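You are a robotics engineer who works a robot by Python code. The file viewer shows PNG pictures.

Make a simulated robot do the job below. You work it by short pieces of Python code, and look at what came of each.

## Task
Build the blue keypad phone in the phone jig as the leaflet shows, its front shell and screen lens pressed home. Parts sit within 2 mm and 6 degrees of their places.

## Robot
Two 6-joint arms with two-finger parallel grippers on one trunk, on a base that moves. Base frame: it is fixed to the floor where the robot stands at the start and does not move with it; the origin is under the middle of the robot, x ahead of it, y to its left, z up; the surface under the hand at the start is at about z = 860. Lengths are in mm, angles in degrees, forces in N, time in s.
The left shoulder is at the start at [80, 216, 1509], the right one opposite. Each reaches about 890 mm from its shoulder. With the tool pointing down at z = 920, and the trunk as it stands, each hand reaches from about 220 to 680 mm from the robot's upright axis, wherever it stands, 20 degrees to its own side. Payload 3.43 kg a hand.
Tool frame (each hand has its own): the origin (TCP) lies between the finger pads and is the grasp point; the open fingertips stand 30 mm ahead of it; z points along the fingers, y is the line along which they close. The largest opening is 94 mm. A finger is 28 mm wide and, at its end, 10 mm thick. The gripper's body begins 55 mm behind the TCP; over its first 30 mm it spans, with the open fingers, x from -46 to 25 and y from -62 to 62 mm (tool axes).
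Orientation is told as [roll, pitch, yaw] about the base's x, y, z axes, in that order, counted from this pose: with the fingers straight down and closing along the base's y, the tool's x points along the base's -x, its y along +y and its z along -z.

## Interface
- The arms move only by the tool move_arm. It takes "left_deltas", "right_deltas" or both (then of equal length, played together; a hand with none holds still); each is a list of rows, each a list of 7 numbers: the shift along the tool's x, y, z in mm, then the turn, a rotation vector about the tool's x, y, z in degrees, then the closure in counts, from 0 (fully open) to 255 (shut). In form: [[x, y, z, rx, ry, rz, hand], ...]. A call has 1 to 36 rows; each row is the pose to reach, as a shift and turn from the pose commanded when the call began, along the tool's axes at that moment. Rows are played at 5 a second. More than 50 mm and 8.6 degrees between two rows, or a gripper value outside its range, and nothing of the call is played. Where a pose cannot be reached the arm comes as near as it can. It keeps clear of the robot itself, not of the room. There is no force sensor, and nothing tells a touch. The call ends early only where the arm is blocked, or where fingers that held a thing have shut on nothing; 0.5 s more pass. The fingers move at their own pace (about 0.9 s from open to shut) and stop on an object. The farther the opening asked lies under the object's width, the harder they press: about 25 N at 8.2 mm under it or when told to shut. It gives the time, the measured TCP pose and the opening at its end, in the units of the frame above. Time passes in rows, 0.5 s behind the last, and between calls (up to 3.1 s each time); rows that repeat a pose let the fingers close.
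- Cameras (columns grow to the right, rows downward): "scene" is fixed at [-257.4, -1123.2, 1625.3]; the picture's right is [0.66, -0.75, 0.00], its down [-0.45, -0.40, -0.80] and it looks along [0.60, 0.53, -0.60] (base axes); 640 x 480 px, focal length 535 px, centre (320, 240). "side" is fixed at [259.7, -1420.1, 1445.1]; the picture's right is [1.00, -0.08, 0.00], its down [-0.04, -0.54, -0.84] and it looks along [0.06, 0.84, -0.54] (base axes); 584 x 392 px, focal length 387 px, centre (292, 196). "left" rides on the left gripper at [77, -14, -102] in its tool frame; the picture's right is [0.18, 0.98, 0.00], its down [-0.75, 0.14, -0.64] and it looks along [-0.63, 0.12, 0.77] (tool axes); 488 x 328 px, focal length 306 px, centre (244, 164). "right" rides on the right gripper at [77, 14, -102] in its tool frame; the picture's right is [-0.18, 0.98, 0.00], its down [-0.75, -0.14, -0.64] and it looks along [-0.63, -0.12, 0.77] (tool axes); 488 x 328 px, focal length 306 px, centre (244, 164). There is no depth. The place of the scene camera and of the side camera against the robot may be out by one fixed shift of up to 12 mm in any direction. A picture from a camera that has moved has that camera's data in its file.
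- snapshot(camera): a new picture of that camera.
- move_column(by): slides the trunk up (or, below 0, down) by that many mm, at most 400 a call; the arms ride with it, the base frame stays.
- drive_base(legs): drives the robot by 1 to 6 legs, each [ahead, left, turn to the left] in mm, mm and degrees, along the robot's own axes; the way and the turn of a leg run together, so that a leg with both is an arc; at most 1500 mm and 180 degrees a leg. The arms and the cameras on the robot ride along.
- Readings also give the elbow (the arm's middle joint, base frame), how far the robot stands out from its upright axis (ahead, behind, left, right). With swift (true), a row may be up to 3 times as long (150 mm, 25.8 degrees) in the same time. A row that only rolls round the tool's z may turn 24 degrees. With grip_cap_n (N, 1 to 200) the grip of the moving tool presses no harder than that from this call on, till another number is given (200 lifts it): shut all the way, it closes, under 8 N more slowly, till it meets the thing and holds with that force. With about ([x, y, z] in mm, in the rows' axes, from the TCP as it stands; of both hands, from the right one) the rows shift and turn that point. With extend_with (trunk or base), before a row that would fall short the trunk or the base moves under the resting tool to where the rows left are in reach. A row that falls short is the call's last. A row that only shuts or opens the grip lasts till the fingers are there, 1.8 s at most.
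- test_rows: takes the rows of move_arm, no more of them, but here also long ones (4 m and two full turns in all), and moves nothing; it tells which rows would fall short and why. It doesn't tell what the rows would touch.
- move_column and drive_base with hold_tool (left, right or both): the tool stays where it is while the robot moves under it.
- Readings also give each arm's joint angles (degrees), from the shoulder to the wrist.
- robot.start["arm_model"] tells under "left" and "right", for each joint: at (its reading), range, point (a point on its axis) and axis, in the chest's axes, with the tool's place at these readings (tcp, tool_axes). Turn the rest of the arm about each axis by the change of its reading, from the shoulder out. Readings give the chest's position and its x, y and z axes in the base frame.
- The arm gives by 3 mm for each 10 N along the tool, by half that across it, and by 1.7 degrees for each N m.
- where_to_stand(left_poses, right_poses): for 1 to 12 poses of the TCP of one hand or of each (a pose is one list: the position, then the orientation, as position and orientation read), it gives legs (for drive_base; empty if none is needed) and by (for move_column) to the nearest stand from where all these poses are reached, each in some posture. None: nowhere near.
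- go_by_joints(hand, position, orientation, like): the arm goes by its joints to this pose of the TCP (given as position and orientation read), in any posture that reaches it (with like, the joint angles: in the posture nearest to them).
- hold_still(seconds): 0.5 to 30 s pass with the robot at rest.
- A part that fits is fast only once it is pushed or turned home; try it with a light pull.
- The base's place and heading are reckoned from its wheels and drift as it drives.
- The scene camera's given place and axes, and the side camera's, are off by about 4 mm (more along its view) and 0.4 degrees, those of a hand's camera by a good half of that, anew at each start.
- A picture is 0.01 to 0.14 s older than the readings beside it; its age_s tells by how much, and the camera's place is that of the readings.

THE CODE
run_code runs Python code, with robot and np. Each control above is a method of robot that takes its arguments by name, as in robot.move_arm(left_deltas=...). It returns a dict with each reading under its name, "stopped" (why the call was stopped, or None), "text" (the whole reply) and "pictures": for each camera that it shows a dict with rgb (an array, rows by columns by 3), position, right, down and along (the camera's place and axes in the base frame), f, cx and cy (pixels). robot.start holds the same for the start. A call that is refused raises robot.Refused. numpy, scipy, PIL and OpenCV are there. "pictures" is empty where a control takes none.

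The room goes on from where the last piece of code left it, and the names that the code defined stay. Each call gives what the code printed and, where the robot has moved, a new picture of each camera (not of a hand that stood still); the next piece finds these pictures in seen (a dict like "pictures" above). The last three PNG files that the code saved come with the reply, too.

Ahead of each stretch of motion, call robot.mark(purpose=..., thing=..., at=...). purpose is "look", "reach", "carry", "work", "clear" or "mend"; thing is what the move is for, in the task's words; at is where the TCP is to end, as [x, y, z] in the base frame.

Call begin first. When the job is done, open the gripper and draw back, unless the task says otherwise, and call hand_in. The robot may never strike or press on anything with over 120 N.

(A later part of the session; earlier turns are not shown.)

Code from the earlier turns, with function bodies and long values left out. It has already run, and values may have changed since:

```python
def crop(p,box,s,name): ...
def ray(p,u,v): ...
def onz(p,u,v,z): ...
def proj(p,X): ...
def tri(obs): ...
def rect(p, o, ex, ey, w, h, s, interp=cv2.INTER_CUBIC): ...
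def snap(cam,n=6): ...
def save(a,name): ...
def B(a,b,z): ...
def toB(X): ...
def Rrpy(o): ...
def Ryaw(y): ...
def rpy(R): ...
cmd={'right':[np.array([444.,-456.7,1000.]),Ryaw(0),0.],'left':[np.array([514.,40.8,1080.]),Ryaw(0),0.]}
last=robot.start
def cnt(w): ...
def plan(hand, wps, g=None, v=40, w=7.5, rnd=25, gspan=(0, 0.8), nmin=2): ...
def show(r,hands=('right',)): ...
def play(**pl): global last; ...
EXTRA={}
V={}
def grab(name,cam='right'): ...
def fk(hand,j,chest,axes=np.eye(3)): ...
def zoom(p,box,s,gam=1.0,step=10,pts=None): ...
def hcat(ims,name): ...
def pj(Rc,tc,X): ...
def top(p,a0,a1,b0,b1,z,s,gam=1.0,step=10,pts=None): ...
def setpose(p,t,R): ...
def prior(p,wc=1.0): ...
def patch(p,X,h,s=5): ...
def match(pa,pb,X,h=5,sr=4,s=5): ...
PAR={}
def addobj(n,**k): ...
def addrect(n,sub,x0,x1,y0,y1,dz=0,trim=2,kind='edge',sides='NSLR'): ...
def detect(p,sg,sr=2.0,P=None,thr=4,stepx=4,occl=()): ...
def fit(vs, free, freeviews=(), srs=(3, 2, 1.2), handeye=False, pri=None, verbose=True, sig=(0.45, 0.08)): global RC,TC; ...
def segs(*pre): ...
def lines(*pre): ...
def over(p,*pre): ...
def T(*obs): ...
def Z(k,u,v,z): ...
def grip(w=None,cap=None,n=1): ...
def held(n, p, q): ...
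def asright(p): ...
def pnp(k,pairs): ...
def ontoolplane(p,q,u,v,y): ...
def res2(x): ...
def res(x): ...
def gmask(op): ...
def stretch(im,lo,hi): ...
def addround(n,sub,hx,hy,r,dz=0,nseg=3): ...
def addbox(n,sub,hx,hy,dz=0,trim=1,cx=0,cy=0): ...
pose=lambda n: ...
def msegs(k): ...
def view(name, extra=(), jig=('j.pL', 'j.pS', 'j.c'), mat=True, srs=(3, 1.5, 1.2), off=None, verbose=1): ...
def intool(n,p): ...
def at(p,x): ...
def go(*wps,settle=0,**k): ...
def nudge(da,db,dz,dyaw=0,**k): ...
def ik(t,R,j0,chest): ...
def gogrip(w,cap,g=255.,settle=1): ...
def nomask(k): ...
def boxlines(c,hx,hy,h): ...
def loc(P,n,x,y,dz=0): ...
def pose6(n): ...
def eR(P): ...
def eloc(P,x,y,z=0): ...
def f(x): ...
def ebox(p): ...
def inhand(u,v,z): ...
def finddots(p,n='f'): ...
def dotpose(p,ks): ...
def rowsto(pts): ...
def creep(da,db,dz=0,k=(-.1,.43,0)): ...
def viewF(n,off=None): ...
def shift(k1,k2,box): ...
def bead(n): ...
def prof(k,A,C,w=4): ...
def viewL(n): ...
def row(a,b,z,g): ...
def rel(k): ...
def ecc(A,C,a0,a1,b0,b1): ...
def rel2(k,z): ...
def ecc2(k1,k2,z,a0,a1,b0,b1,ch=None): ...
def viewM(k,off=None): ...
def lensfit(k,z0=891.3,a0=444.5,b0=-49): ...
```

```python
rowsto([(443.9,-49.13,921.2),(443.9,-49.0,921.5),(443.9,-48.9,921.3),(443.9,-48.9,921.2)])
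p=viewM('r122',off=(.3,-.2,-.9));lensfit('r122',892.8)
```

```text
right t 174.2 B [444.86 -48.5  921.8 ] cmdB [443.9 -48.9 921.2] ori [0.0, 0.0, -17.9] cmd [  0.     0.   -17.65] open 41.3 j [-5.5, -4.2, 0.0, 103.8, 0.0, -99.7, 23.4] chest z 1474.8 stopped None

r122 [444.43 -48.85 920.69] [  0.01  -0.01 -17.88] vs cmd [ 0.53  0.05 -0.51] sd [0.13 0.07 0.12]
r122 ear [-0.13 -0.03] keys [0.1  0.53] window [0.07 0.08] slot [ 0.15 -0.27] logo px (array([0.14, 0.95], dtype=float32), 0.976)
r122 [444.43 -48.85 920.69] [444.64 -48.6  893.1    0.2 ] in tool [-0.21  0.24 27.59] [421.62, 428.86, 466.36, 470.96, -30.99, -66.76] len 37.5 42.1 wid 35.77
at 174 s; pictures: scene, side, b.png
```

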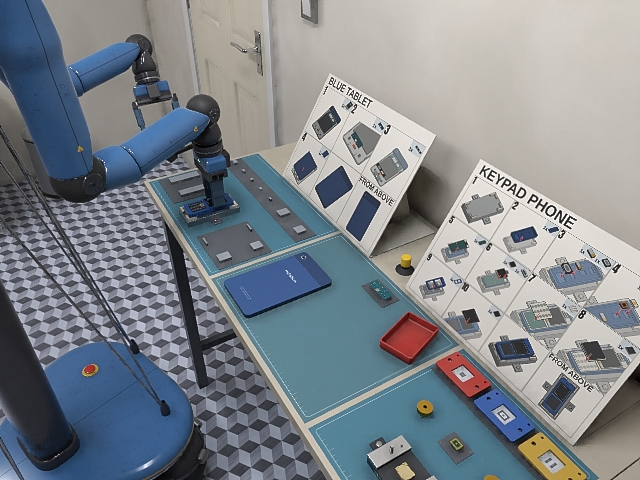

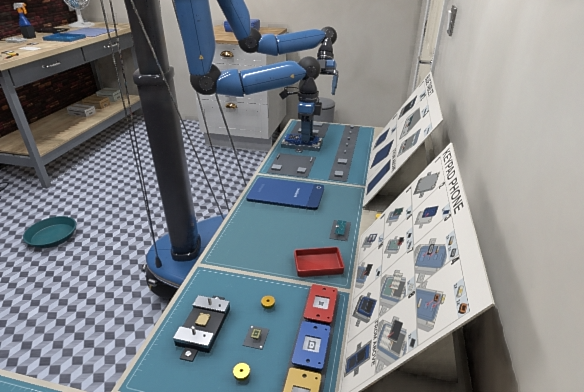

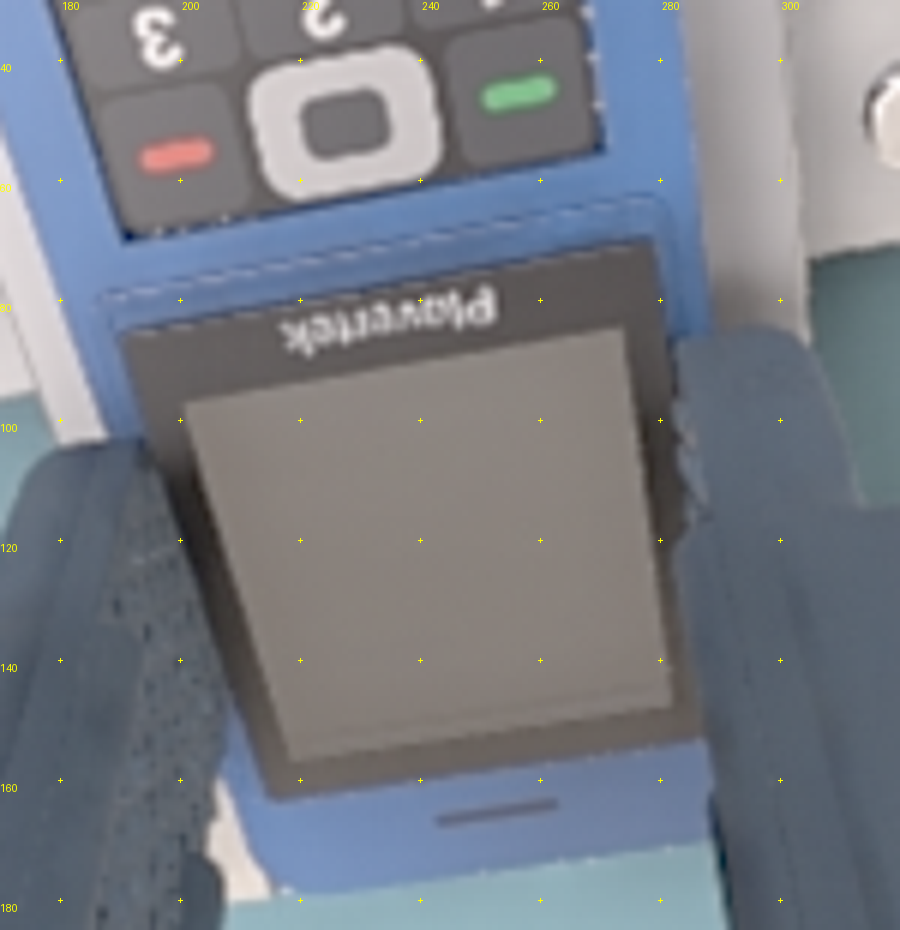

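```python
rowsto([(443.78,-49.08,921.0),(443.78,-49.08,920.3)])
p=viewM('r123',off=(.4,-.2,-.4));lensfit('r123',892.3)
```

```text
right t 174.7 B [444.8  -48.63 921.8 ] cmdB [443.78 -49.08 920.3 ] ori [0.0, 0.0, -17.9] cmd [  0.     0.   -17.65] open 41.3 j [-5.5, -4.2, 0.0, 103.8, 0.0, -99.7, 23.4] chest z 1474.8 stopped None

r123 [444.57 -48.64 920.57] [  0.01  -0.01 -17.86] vs cmd [0.79 0.44 0.27] sd [0.13 0.07 0.12]
r123 ear [-0.12 -0.04] keys [0.19 0.61] window [0.15 0.18] slot [ 0.22 -0.12] logo px (array([0.14, 0.97], dtype=float32), 0.977)
r123 [444.57 -48.64 920.57] [444.78 -48.39 892.99   0.23] in tool [-0.21  0.24 27.58] [421.72, 428.94, 466.41, 471.02, -30.78, -66.53] len 37.47 42.08 wid 35.75
at 175 s; pictures: scene, side, b.png
```

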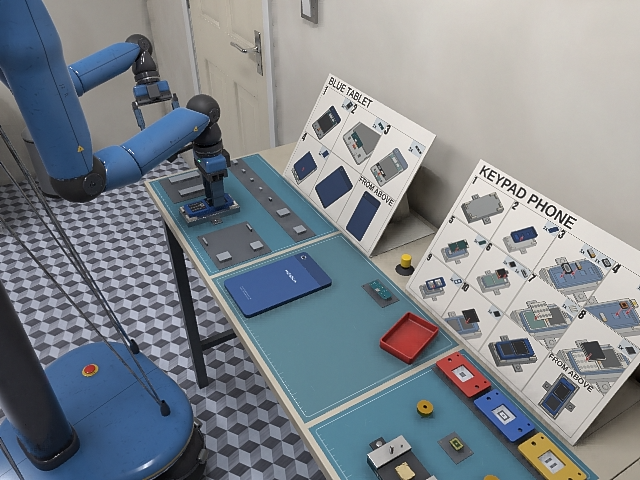

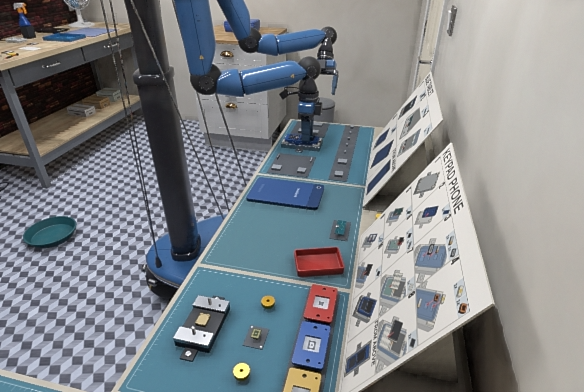

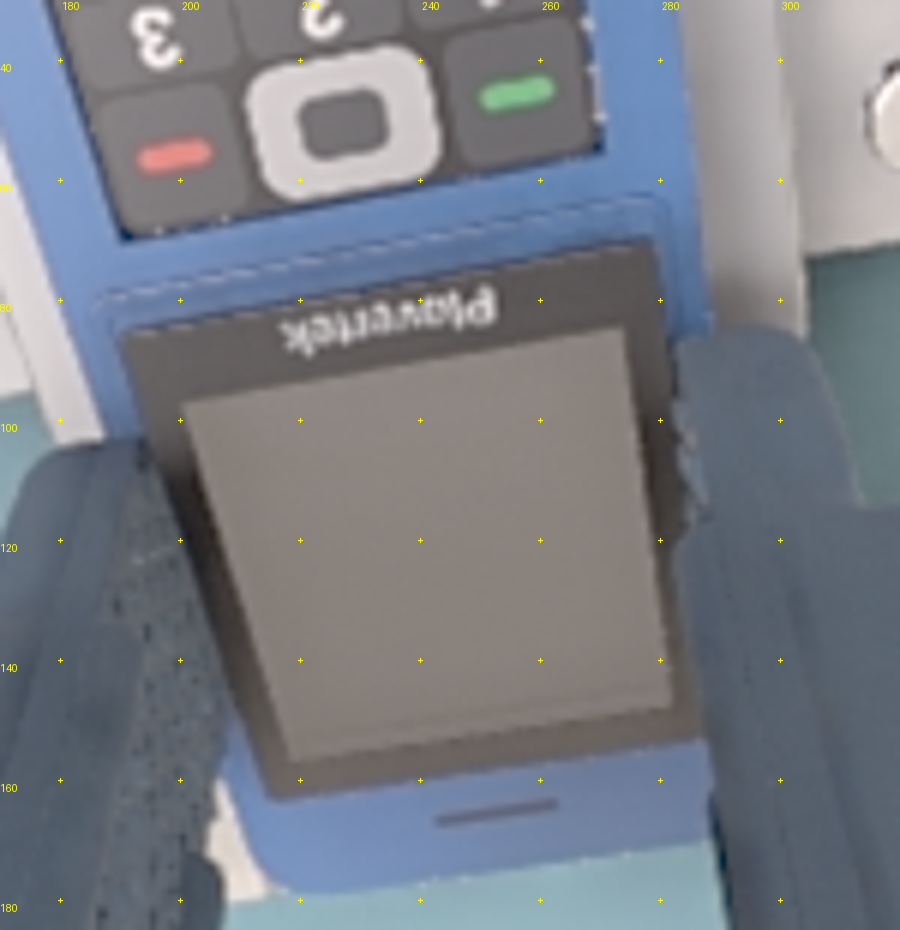

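```python
rowsto([(443.75,-49.12,919.9),(443.75,-49.12,919.9)])
p=viewM('r124',off=(.4,-.1,0));lensfit('r124',892.3)
```

```text
right t 175.3 B [444.94 -50.05 921.  ] cmdB [443.75 -49.12 919.9 ] ori [0.0, 0.1, -17.9] cmd [  0.     0.   -17.65] open 41.3 j [-5.4, -4.3, 0.0, 103.8, 0.0, -99.6, 23.3] chest z 1474.8 stopped None

r124 [444.24 -49.44 920.21] [  0.01   0.03 -17.87] vs cmd [ 0.49 -0.32  0.31] sd [0.13 0.07 0.12]
r124 ear [-0.1   0.05] keys [0.23 0.65] window [0.21 0.21] slot [ 0.25 -0.02] logo px (array([0.15, 0.96], dtype=float32), 0.972)
r124 [444.24 -49.44 920.21] [444.45 -49.19 892.64   0.21] in tool [-0.22  0.25 27.57] [421.26, 428.43, 465.82, 470.39, -31.59, -67.23] len 37.39 41.96 wid 35.64
at 175 s; pictures: scene, side, b.png
```

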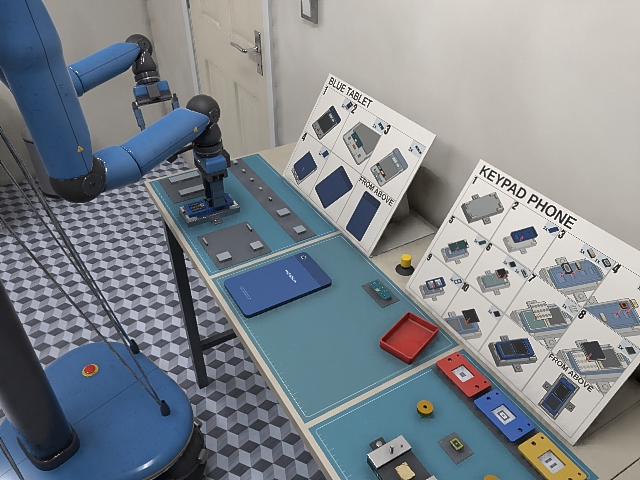

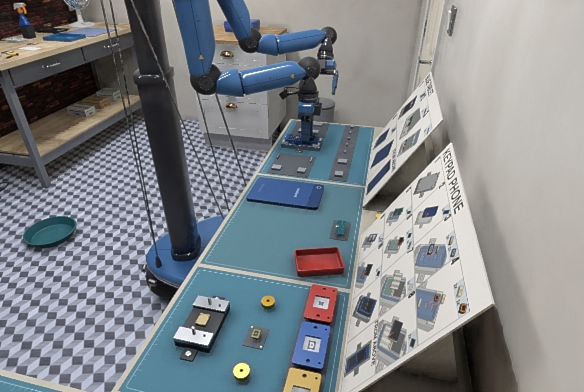

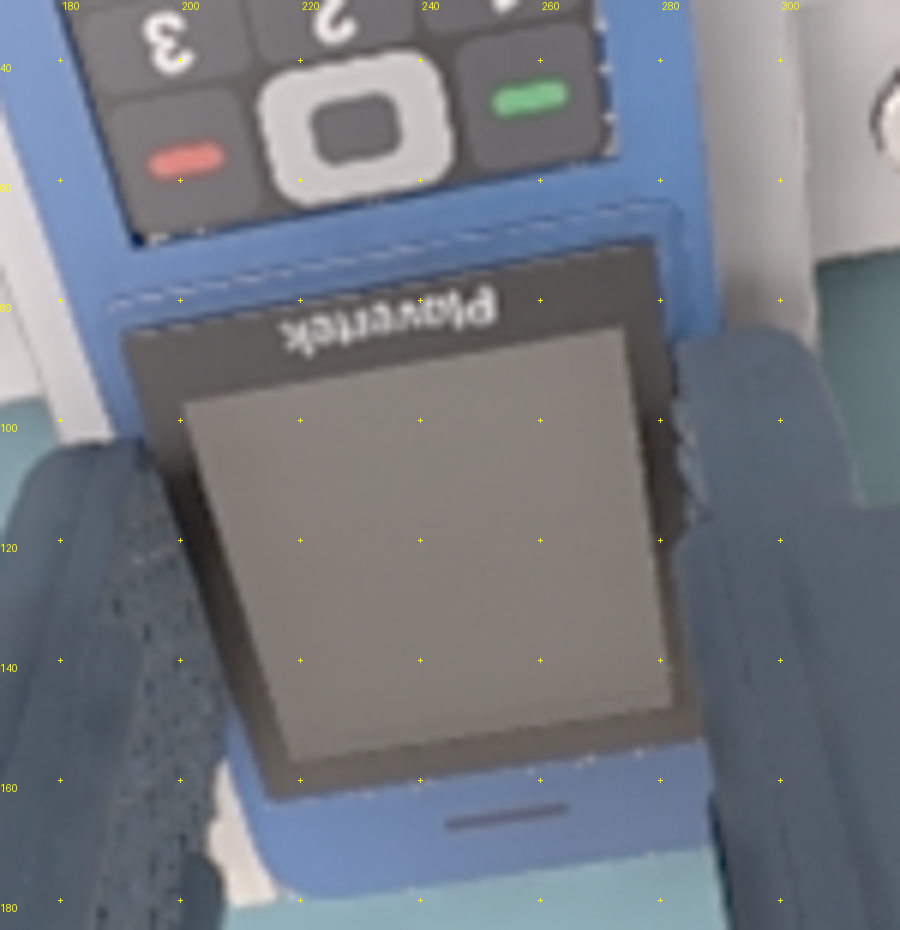

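```python
grip(47)
p=viewM('r125',off=(.4,-.3,0));lensfit('r125',892.2)
```

```text
right t 176.5 B [445.36 -49.71 920.7 ] cmdB [443.75 -49.12 919.9 ] ori [0.0, 0.1, -17.9] cmd [  0.     0.   -17.65] open 47.0 j [-5.4, -4.2, 0.0, 103.7, 0.0, -99.5, 23.3] chest z 1474.8 stopped None

r125 [444.75 -49.04 919.76] [ -0.01   0.05 -17.88] vs cmd [ 1.    0.08 -0.14] sd [0.15 0.06 0.1 ]
r125 ear [-0.08 -0.02] keys [0.25 0.62] window [0.21 0.17] slot [ 0.25 -0.08] logo px (array([0.01, 0.75], dtype=float32), 0.948)
r125 [444.75 -49.04 919.76] [444.85 -48.79 892.21   0.29] in tool [-0.12  0.26 27.54] [421.45, 428.61, 465.91, 470.43, -31.2, -66.71] len 37.3 41.82 wid 35.51
at 177 s; pictures: scene, right, side, b.png
```

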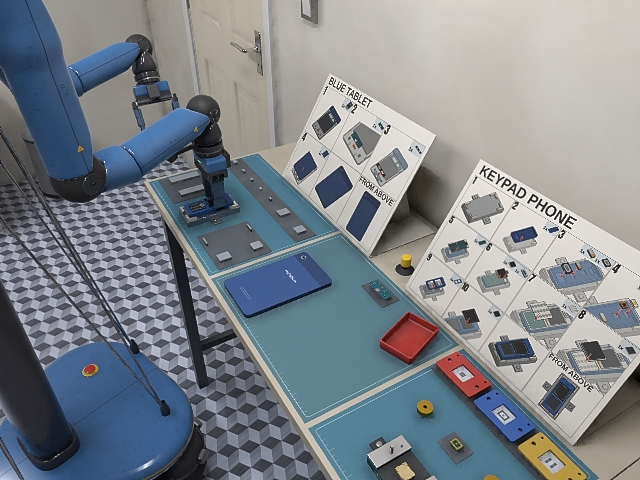

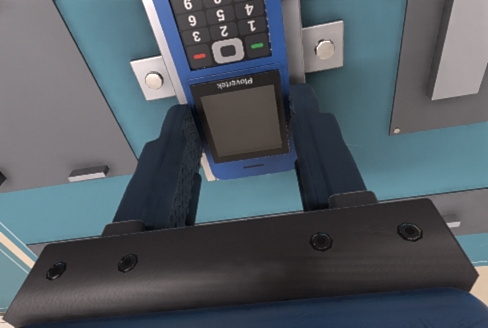

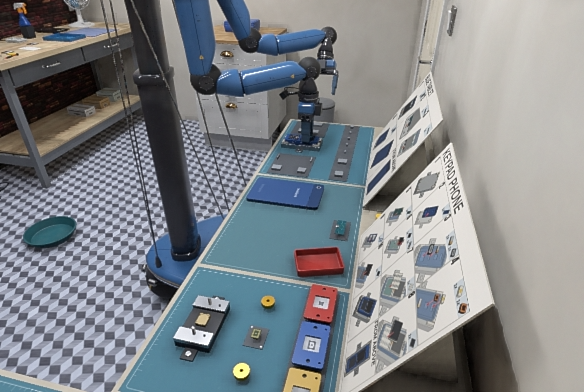

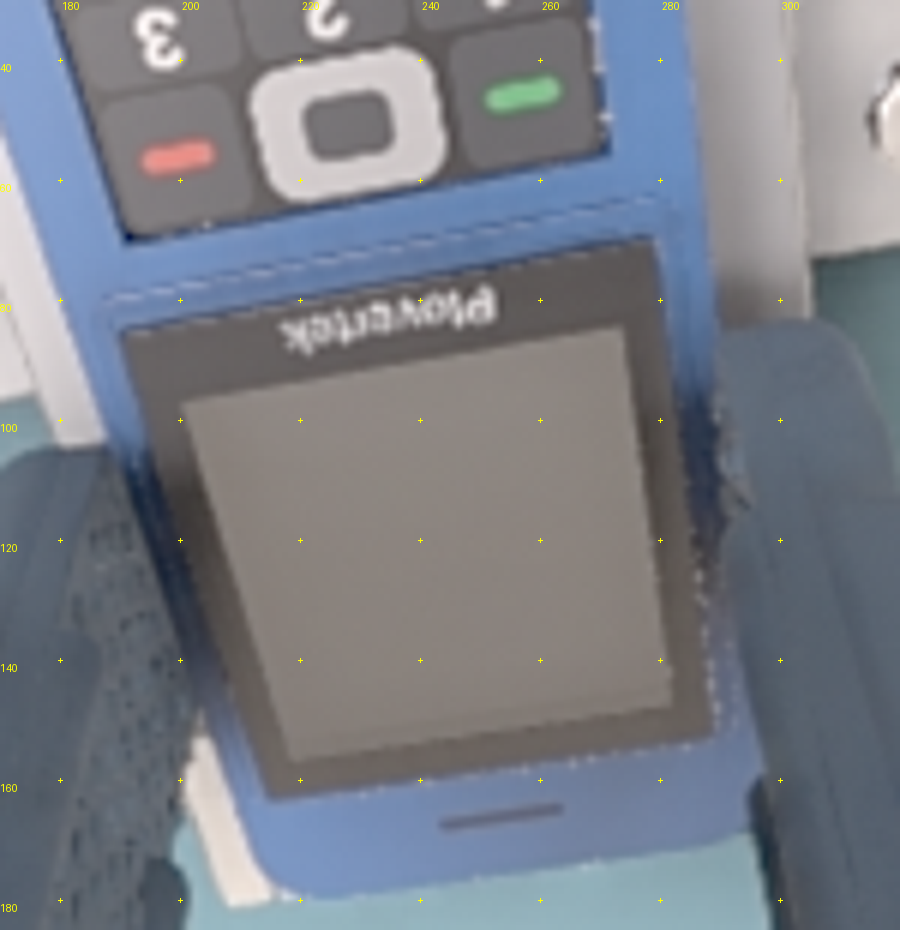

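```python
robot.mark(purpose='work',thing='screen lens',at=B(444.8,-49,920).round().tolist())
c0=cmd['right'][0].copy();R0=cmd['right'][1]
g0=cmd['right'][2];g1=cnt(16)
b_=-48.9
rows=[row(443.9,-49.05,922,g0),row(444.3,b_,925,g0),row(444.3,b_,925.3,g0),row(444.3,b_,925.3,g1)]+[row(a,b_,z,g1) for a,z in ((444.3,924),(444.25,922.3),(444.15,920.3),(444.0,918),(443.9,915),(443.85,912),(443.8,909),(443.8,907.5))]
rows+=[rows[-1]]*7
play(right=(rows,[B(443.8,b_,907.5),R0,g1]))
p=view('r126',(),jig=('j.pL',),off=(1,-.3,12.3))
k='r126';print(k,'ear',ecc2('r106',k,864,410,441,-10,10),'keys',ecc2('r106',k,889.9,397,414,-65,-34),'window',ecc2('r106',k,889,397,418,-77,-21,1),'logo',ecc2('r106',k,890.2,422.5,428,-59,-39),ecc2('r106','r125',890.2,422.5,428,-59,-39))
zoom(p,(170,30,320,185),6,.55,20).save('b.png')
```

```text
right t 181.9 B [445.07 -49.8  920.7 ] cmdB [443.8 -48.9 907.5] ori [-0.2, 0.0, -17.9] cmd [  0.     0.   -17.65] open 16.3 j [-5.4, -3.9, 0.0, 103.2, -0.1, -99.3, 23.2] chest z 1473.6 stopped None

r126 [444.54 -49.1  919.8 ] [ -0.09  -0.12 -17.87] vs cmd [ 0.74 -0.2  12.3 ] sd [0.13 0.06 0.1 ]
r126 ear [-0.05  0.  ] keys [0.26 0.67] window [0.23 0.2 ] logo [-0.66  0.68] [0.21 0.45]
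at 182 s; pictures: scene, right, side, b.png
```

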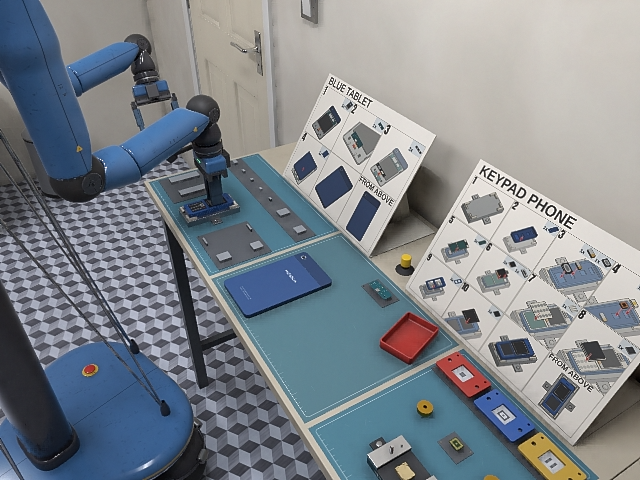

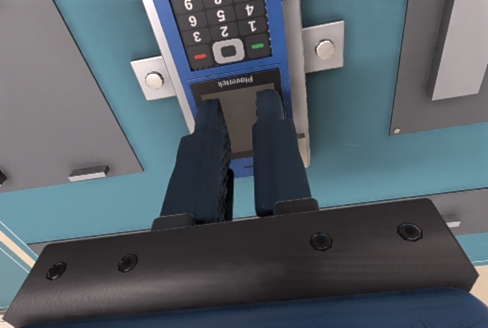

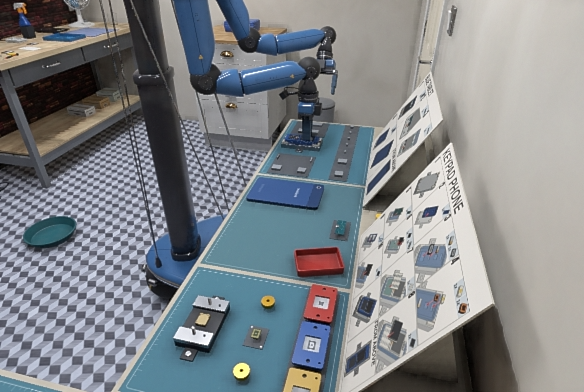

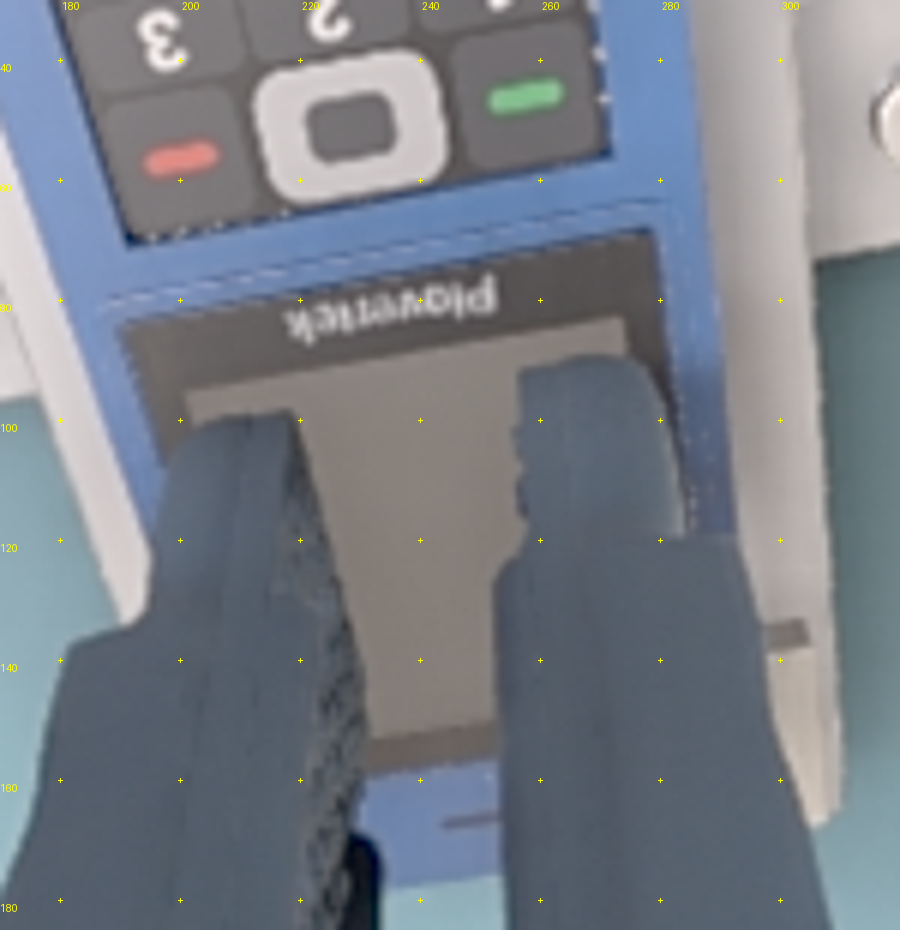

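```python
c0=cmd['right'][0].copy();R0=cmd['right'][1]
g0=cmd['right'][2];g1=cnt(44.1)
a_,b_=441.5,-48.75
rows=[row(443.8,-48.9,z,g0) for z in (912,917.5,922)]+[row(443.5,-48.85,924,g0),row(443.5,-48.85,924,g1)]+[row(a,b_,z,g1) for a,z in ((442.3,923),(a_,921.5),(a_,920.4),(a_,920.0),(a_,920.0))]
play(right=(rows,[B(a_,b_,920.0),R0,g1]))
p=viewM('r127',off=(.5,-.2,-.3));lensfit('r127',891);print(ecc2('r106','r127',890.2,422.5,428,-59,-39))
```

```text
right t 184.4 B [442.23 -49.15 921.8 ] cmdB [441.5  -48.75 920.  ] ori [-0.1, 0.2, -17.9] cmd [  0.     0.   -17.65] open 44.3 j [-5.7, -4.5, 0.0, 104.0, 0.0, -99.8, 23.6] chest z 1473.4 stopped None

r127 [441.97 -48.09 920.  ] [ -0.08   0.19 -17.85] vs cmd [ 0.47  0.66 -0.  ] sd [0.13 0.06 0.1 ]
Traceback (most recent call last):
  File "code166", line 6, in <module>
    p=viewM('r127',off=(.5,-.2,-.3));lensfit('r127',891);print(ecc2('r106','r127',890.2,422.5,428,-59,-39))
  File "code156", line 5, in viewM
    print(k,'ear',ecc2('r106',k,864,410,441,-10,10),'keys',ecc2('r106',k,889.9,397,414,-65,-34),'window',ecc2('r106',k,889,397,418,-77,-21,1),'slot',ecc2('r106',k,889,474,481,-58,-40),'logo px',shift('r117',k,(212,74,258,90)))
                                                                                                                                                                                                  ~~~~~^^^^^^^^^^^^^^^^^^^^^^^^^^
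  File "code135", line 3, in shift
    W=np.eye(2,3,dtype=np.float32);cc,W=cv2.findTransformECC(a,b,W,cv2.MOTION_TRANSLATION,(3,100,1e-6),None,1);return W[:,2].round(2),round(cc,3)
                                        ~~~~~~~~~~~~~~~~~~~~^^^^^^^^^^^^^^^^^^^^^^^^^^^^^^^^^^^^^^^^^^^^^^^^^^
cv2.error: OpenCV(4.12.0) /io/opencv/modules/video/src/ecc.cpp:589: error: (-7:Iterations do not converge) The algorithm stopped before its convergence. The correlation is going to be minimized. Images may be uncorrelated or non-overlapped in function 'findTransformECC'
at 184 s; pictures: scene, right, side
```

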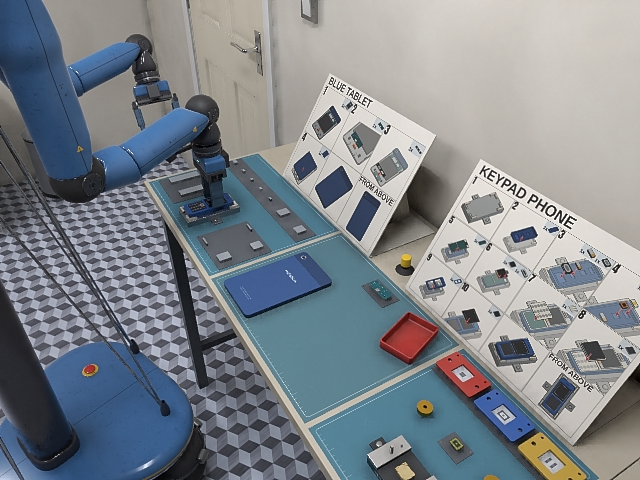

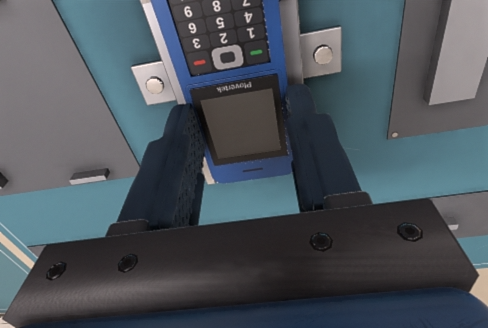

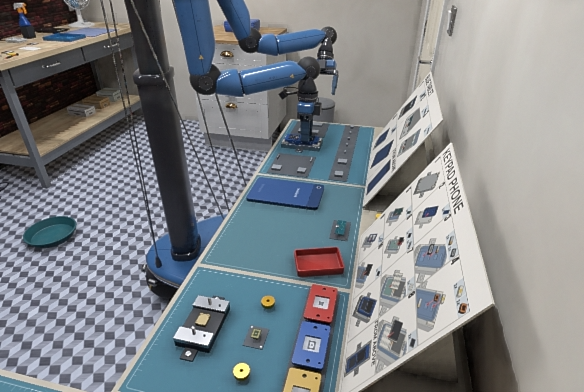

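```python
def rep(k):
    print(k,toB(V[k]['t']).round(2),'ear',ecc2('r106',k,864,410,441,-10,10),'keys',ecc2('r106',k,889.9,397,414,-65,-34),'window',ecc2('r106',k,889,397,418,-77,-21,1),'slot',ecc2('r106',k,889,474,481,-58,-40),'logo',ecc2('r106',k,890.2,422.5,428,-59,-39))
rep('r114');rep('r127');lensfit('r127',891)
zoom(V['r127'],(170,30,320,185),6,.55,20).save('b.png')
```

```text
r114 [444.5  -48.58 919.66] ear [-0.13 -0.04] keys [ 0.14 -0.07] window [0.15 0.  ] slot [ 0.16 -0.18] logo [-0.79  0.51]
r127 [441.97 -48.09 920.  ] ear [-0.1 -0. ] keys [0.23 0.65] window [0.21 0.22] slot [0.3  0.03] logo [-0.68  0.63]
r127 [441.97 -48.09 920.  ] [444.48 -48.75 891.03   0.27] in tool [-2.6  -0.62 28.96] [420.67, 427.69, 464.61, 469.23, -31.17, -66.39] len 36.92 41.54 wid 35.22
at 184 s; pictures: b.png
```

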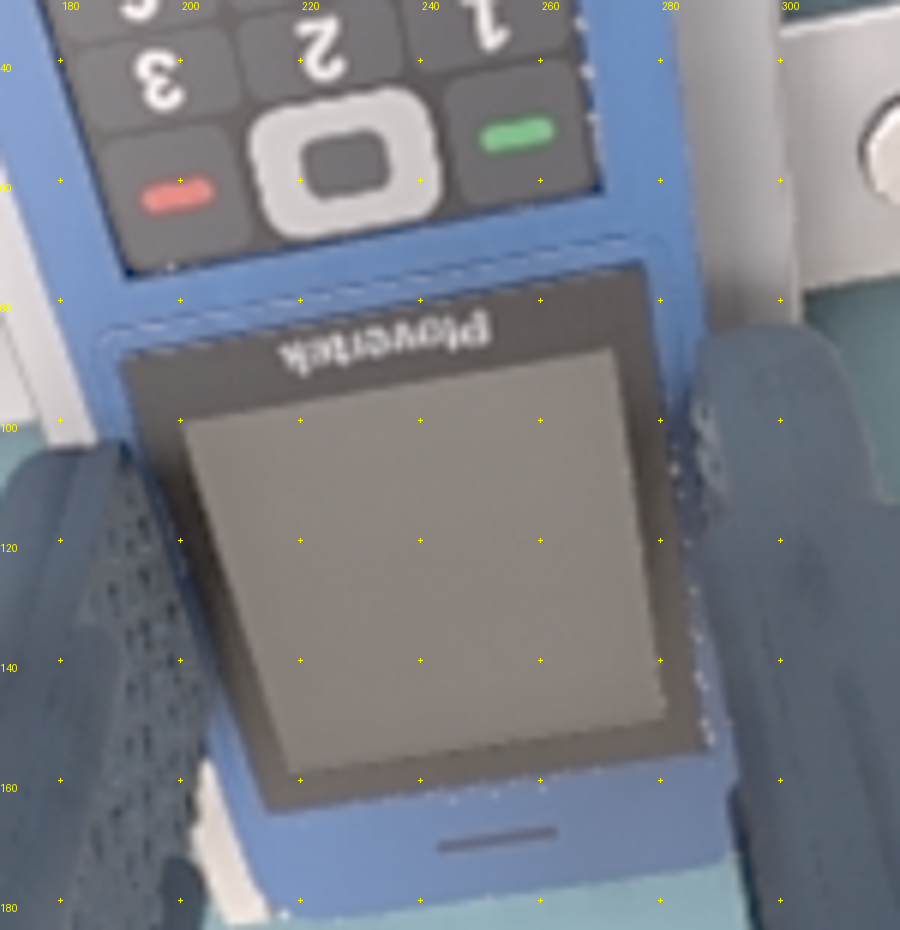

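```python
nudge(0,-.3,-.35,settle=2)
p=view('r128',(),jig=('j.pL',),off=(.5,0,0));rep('r128');lensfit('r128',891)
```

```text
right t 185.1 B [442.58 -49.25 921.  ] cmdB [441.5  -49.05 919.65] ori [-0.1, 0.2, -17.9] cmd [  0.     0.   -17.65] open 44.3 j [-5.5, -4.5, 0.0, 104.0, 0.0, -99.7, 23.3] chest z 1473.4 stopped None

r128 [442.64 -49.46 919.77] [ -0.07   0.13 -17.88] vs cmd [ 1.14 -0.41  0.12] sd [0.14 0.07 0.13]
r128 [442.64 -49.46 919.77] ear [-0.13  0.05] keys [0.21 0.74] window [0.17 0.29] slot [0.23 0.09] logo [-0.73  0.69]
r128 [442.64 -49.46 919.77] [444.46 -48.67 890.96   0.27] in tool [-1.89  0.82 28.79] [420.64, 427.63, 464.56, 469.15, -31.09, -66.29] len 36.93 41.52 wid 35.2
at 185 s; pictures: scene, side
```

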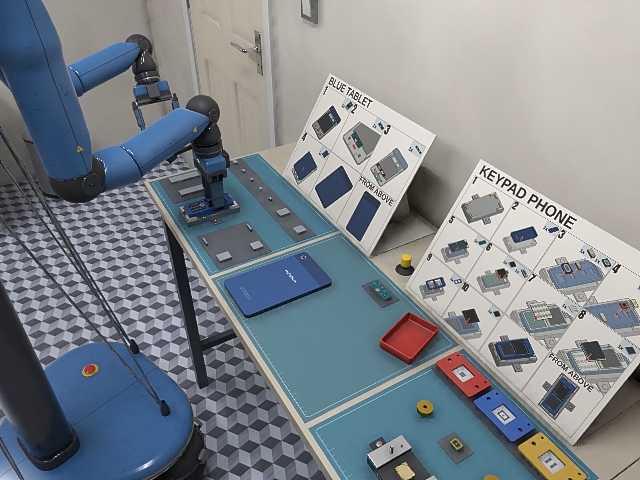

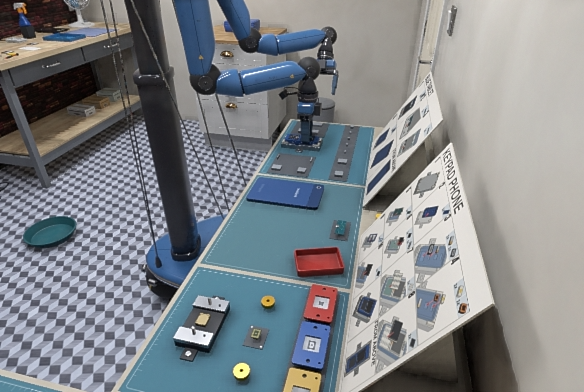

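```python
gogrip((441.45,-48.92,919.65),3,g=cnt(36),settle=1)
p=view('r129',(),jig=('j.pL',),off=(.8,0,0));rep('r129');lensfit('r129',891)
zoom(V['r129'],(170,30,320,185),6,.55,20).save('b.png')
```

```text
right t 186.2 B [442.61 -49.02 920.9 ] cmdB [441.45 -48.92 919.65] ori [-0.1, 0.2, -17.9] cmd [  0.     0.   -17.65] open 41.9 j [-5.5, -4.5, 0.0, 103.9, 0.0, -99.7, 23.3] chest z 1473.4 stopped None

r129 [442.65 -49.27 919.77] [ -0.05   0.14 -17.87] vs cmd [ 1.2  -0.35  0.12] sd [0.13 0.07 0.12]
r129 [442.65 -49.27 919.77] ear [-0.11  0.06] keys [0.16 0.21] window [ 0.11 -0.12] slot [ 0.17 -0.21] logo [-0.79  0.33]
r129 [442.65 -49.27 919.77] [444.38 -49.04 891.03   0.26] in tool [-1.81  0.25 28.74] [420.59, 427.59, 464.52, 469.12, -31.45, -66.67] len 36.93 41.53 wid 35.22
at 186 s; pictures: scene, side, b.png
```

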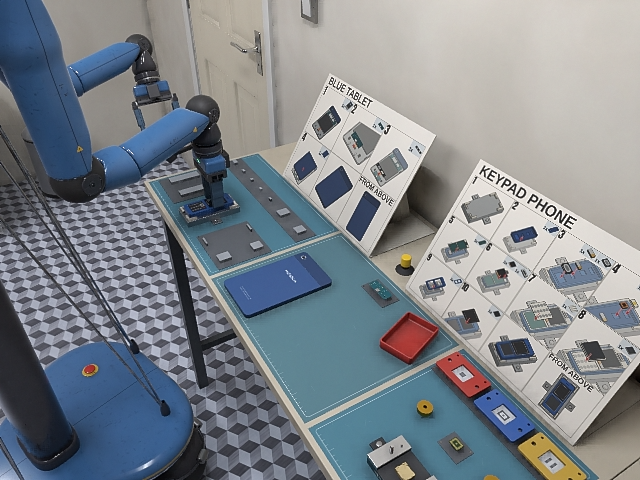

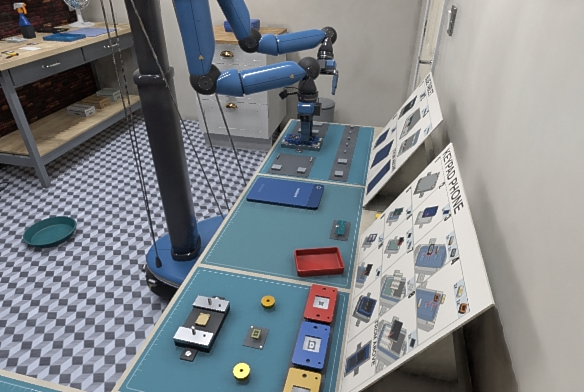

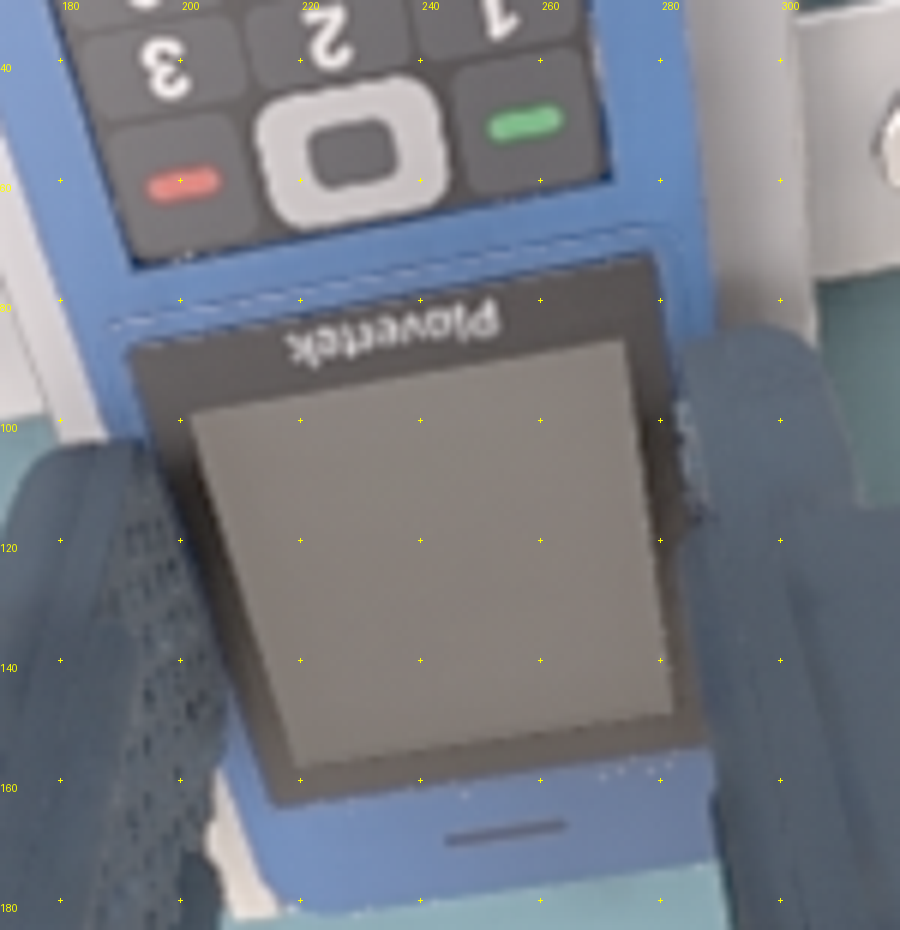

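```python
rowsto([(441.5,-48.88,920.4),(441.55,-48.85,921.1),(441.6,-48.85,921.6)])
p=view('r130',(),jig=('j.pL',),off=(.6,0,-.7));rep('r130');lensfit('r130',892)
for nm,bx_ in dict(keys=(190,10,262,56),logo=(212,76,258,94),slot=(236,162,270,175),ear=(306,24,345,72),bar=(250,56,284,71)).items():
    try: print(nm,shift('r129','r130',bx_))
    except Exception as e: print(nm,'fail')
hcat([zoom(V[k],(170,30,320,185),5,.55,20) for k in ('r129','r130')],'b.png')
zoom(grab('l130','left'),(170,160,290,215),12,0.6,20).save('c.png')
```

```text
right t 187.6 B [442.51 -49.37 921.6 ] cmdB [441.6  -48.85 921.6 ] ori [-0.1, 0.2, -17.9] cmd [  0.     0.   -17.65] open 36.4 j [-5.6, -4.4, 0.0, 104.2, 0.0, -100.0, 23.5] chest z 1473.4 stopped stopped in row 3 (right hand): the held thing left the tool; the commanded pose is now the measured one
t: 187.6
left_position: [503.9, 161.4, 964.7]
left_orientation: [2.2, -29.9, -112.8]
left_opening: 94.1
left_joint angles: [5.4, 16.5, 0.0, 81.3, 28.8, -108.4, -110.9]
left_elbow: [219.1, 230.5, 1136.8]
right_position: [405.6, -183.7, 921.6]
right_orientation: [-0.1, 0.2, -17.9]
right_opening: 36.4
right_joint angles: [-5.6, -4.4, 0.0, 104.2, 0.0, -100.0, 23.5]
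right_elbow: [86.9, -216.8, 1107.0]
right joints allow a turn about the tool's z of: [140.0, -190.0]
trunk travel left (down, up): [-805.0, 35.0]
robot x, y, heading: [0.2, -3.1, -0.2]
stands out: [580.0, 332.0, 312.0, 304.0]
chest position: [-0.7, -1.4, 1473.4]
chest axes: [[1.0, 0.0, -0.0002], [0.0, 1.0, 0.0], [0.0002, 0.0, 1.0]]
stopped in row 3 (right hand): the held thing left the tool; the commanded pose is now the measured one

r130 [442.24 -48.78 921.42] [ -0.08   0.18 -17.86] vs cmd [ 0.64  0.07 -0.18] sd [0.13 0.07 0.11]
r130 [442.24 -48.78 921.42] ear [-0.14 -0.01] keys [-0.05  0.24] window [-0.08 -0.09] slot [ 0.04 -0.32] logo [-0.98  0.35]
Traceback (most recent call last):
  File "code170", line 2, in <module>
    p=view('r130',(),jig=('j.pL',),off=(.6,0,-.7));rep('r130');lensfit('r130',892)
                                                               ~~~~~~~^^^^^^^^^^^^
  File "code159", line 6, in lensfit
    uv=detect(V[k],s,1.5);X=np.array([Z(k,u,v,890.1) for u,v in uv]);out.append(round(float(np.mean(X[:,i])),2))
                                                                                                    ~^^^^^
IndexError: too many indices for array: array is 1-dimensional, but 2 were indexed
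at 188 s; pictures: scene, right, side
```

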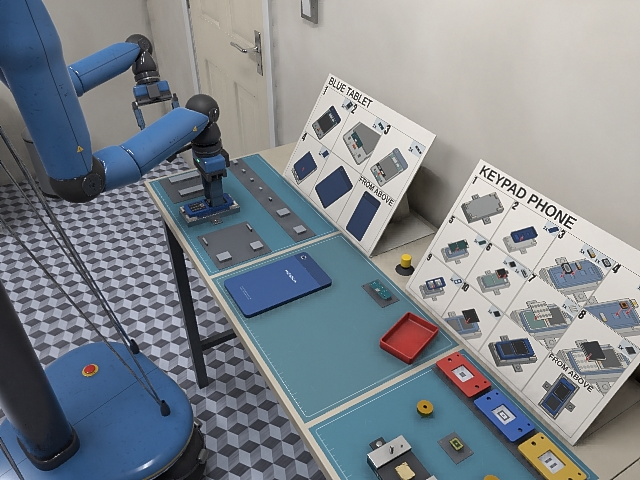

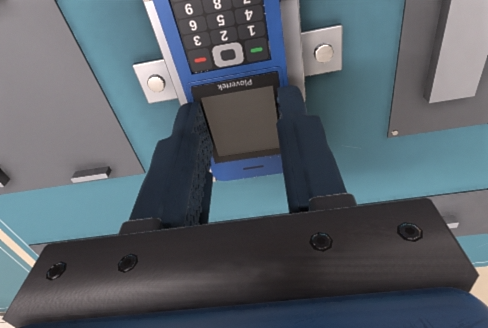

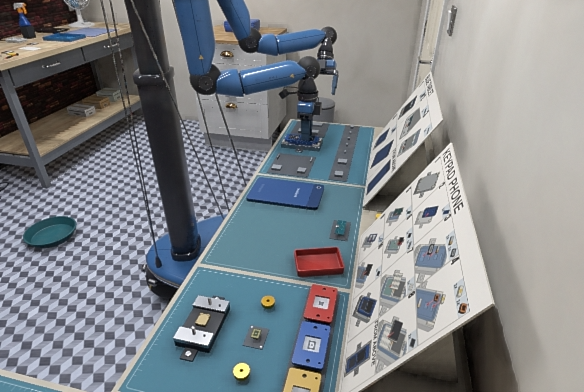

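```python
cmd['right']=[B(442.2,-48.9,921.5),Rrpy([-.08,.18,-17.86]),cnt(36)]
robot.mark(purpose='work',thing='front shell',at=B(427,-49.3,917).round().tolist())
c0=cmd['right'][0].copy();R0=cmd['right'][1];g1=cnt(55)
rows=[row(a,-49.15,z,g1) for a,z in ((441.5,923),(438.5,924.5),(434,925),(430,924.6),(427.5,923),(427,920),(427,918),(427,917.4),(427,917.4),(427,917.4))]
play(right=(rows,[B(427,-49.15,917.4),R0,g1]))
p=view('r131',(),jig=('j.pL',),off=(.3,0,-.4))
addobj('F',a=426.1,b=-49.3,z=889,yaw=.25,ta=0,tb=0)
fit({'r131':['F.oN','F.oR','F.oL','F.kS','F.rS']},['F.a','F.b','F.yaw'],srs=(2,1.2));print(intool('F',p))
zoom(p,(140,0,330,215),5,.6,20).save('b.png')
```

```text
right t 189.6 B [427.31 -48.53 916.9 ] cmdB [427.   -49.15 917.4 ] ori [-0.1, 0.2, -17.9] cmd [ -0.08   0.18 -17.86] open 55.2 j [-6.7, -6.7, 0.0, 105.9, 0.0, -99.4, 24.5] chest z 1473.4 stopped None

r131 [426.81 -49.2  917.9 ] [ -0.09   0.22 -17.88] vs cmd [-0.19 -0.05  0.5 ] sd [0.12 0.06 0.09]
F.a 426.27(0.04), F.b -49.12(0.06), F.yaw 0.31(0.10)
[ 0.42790518  0.12556794 28.89893938]
at 190 s; pictures: scene, right, side, b.png
```

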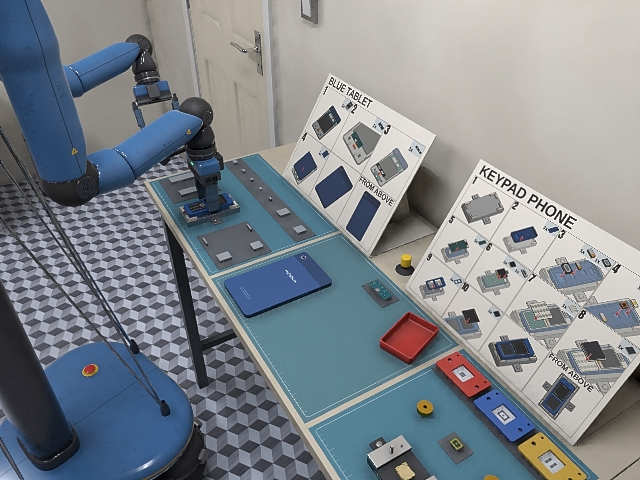

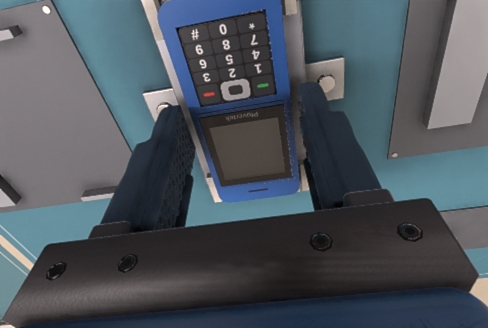

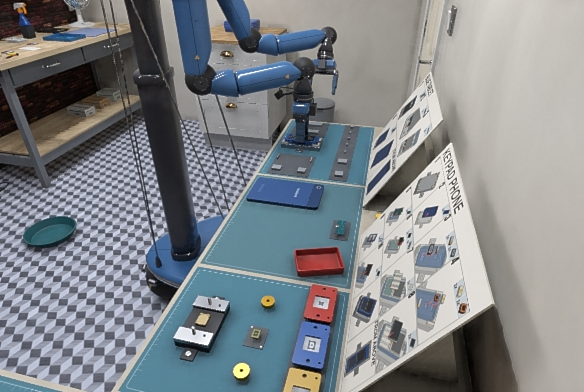

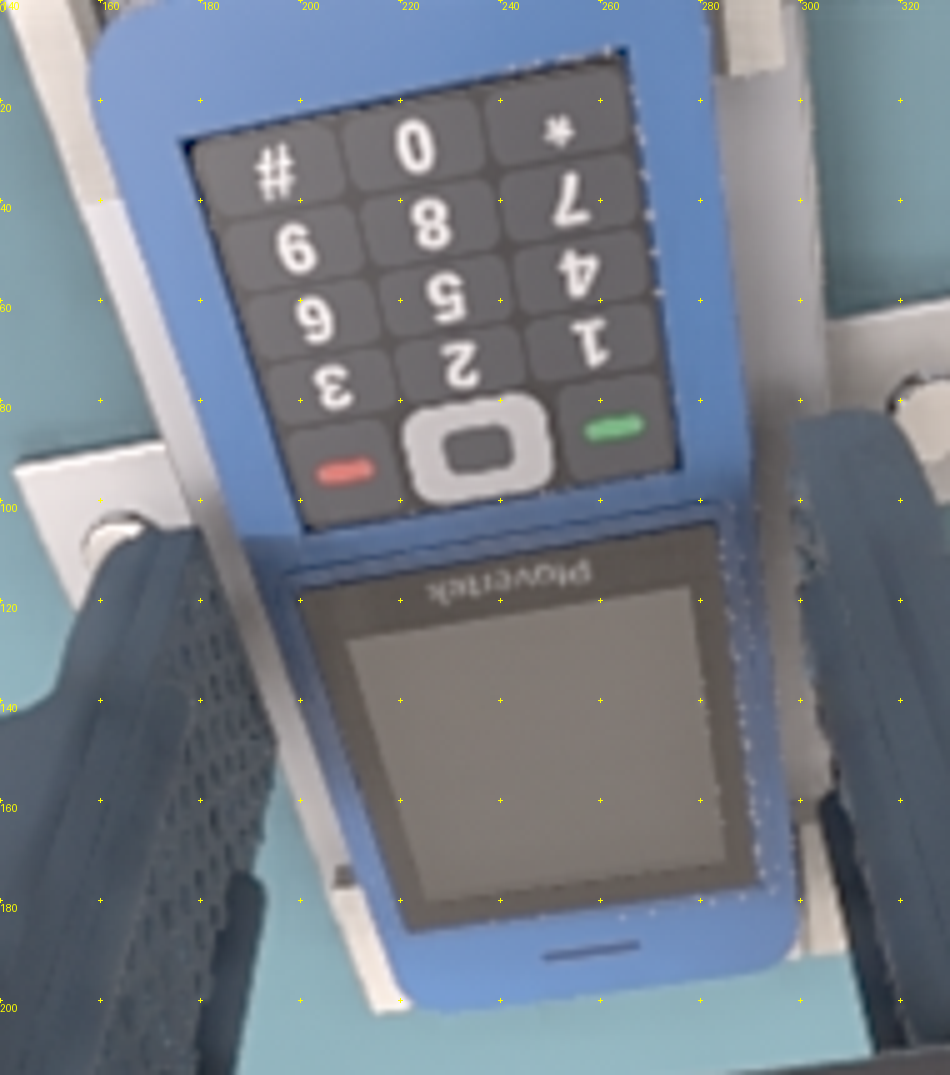

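```python
gogrip((427,-49.15,916.7),5,g=cnt(44),settle=1)
p=view('r132',(),jig=('j.pL',));print(last['right_opening'])
if not last['stopped'] and last['right_opening']>48:
    rowsto([(427,-49.1,917.5),(427,-49.05,918.3),(427,-49.05,918.8)])
    p=view('r133',(),jig=('j.pL',),off=(0,0,-.2))
    for nm,bx_ in dict(keys=(192,40,262,92),logo=(222,109,262,123),slot=(244,185,272,196),ear=(318,60,350,84)).items():
        try: print(nm,shift('r132','r133',bx_))
        except Exception as e: print(nm,'fail')
    hcat([zoom(V[k],(140,0,330,215),4,.6,20) for k in ('r132','r133')],'b.png')
    zoom(grab('l133','left'),(170,160,290,215),12,0.6,20).save('c.png')
```

```text
right t 191.6 B [427.08 -49.13 917.  ] cmdB [427.   -49.15 916.7 ] ori [-0.1, 0.3, -17.8] cmd [ -0.08   0.18 -17.86] open 49.9 j [-6.7, -6.6, 0.0, 105.7, 0.0, -99.3, 24.5] chest z 1473.4 stopped None

r132 [426.62 -49.22 917.45] [ -0.06   0.25 -17.92] vs cmd [-0.38 -0.07  0.75] sd [0.11 0.06 0.09]
49.9
right t 192.3 B [427.34 -49.26 918.5 ] cmdB [427.   -49.05 918.8 ] ori [-0.1, 0.3, -17.8] cmd [ -0.08   0.18 -17.86] open 49.9 j [-6.7, -6.6, 0.0, 105.8, 0.0, -99.5, 24.5] chest z 1473.4 stopped None

r133 [427.16 -49.14 917.81] [ -0.11   0.28 -17.84] vs cmd [ 0.16 -0.09 -0.99] sd [0.11 0.06 0.09]
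keys (array([-0.  ,  0.01], dtype=float32), 1.0)
logo (array([-0.01, -0.01], dtype=float32), 0.999)
slot (array([-0.03, -0.01], dtype=float32), 0.999)
ear (array([-0.15, -0.47], dtype=float32), 0.86)
at 192 s; pictures: scene, right, side, b.png, c.png
```

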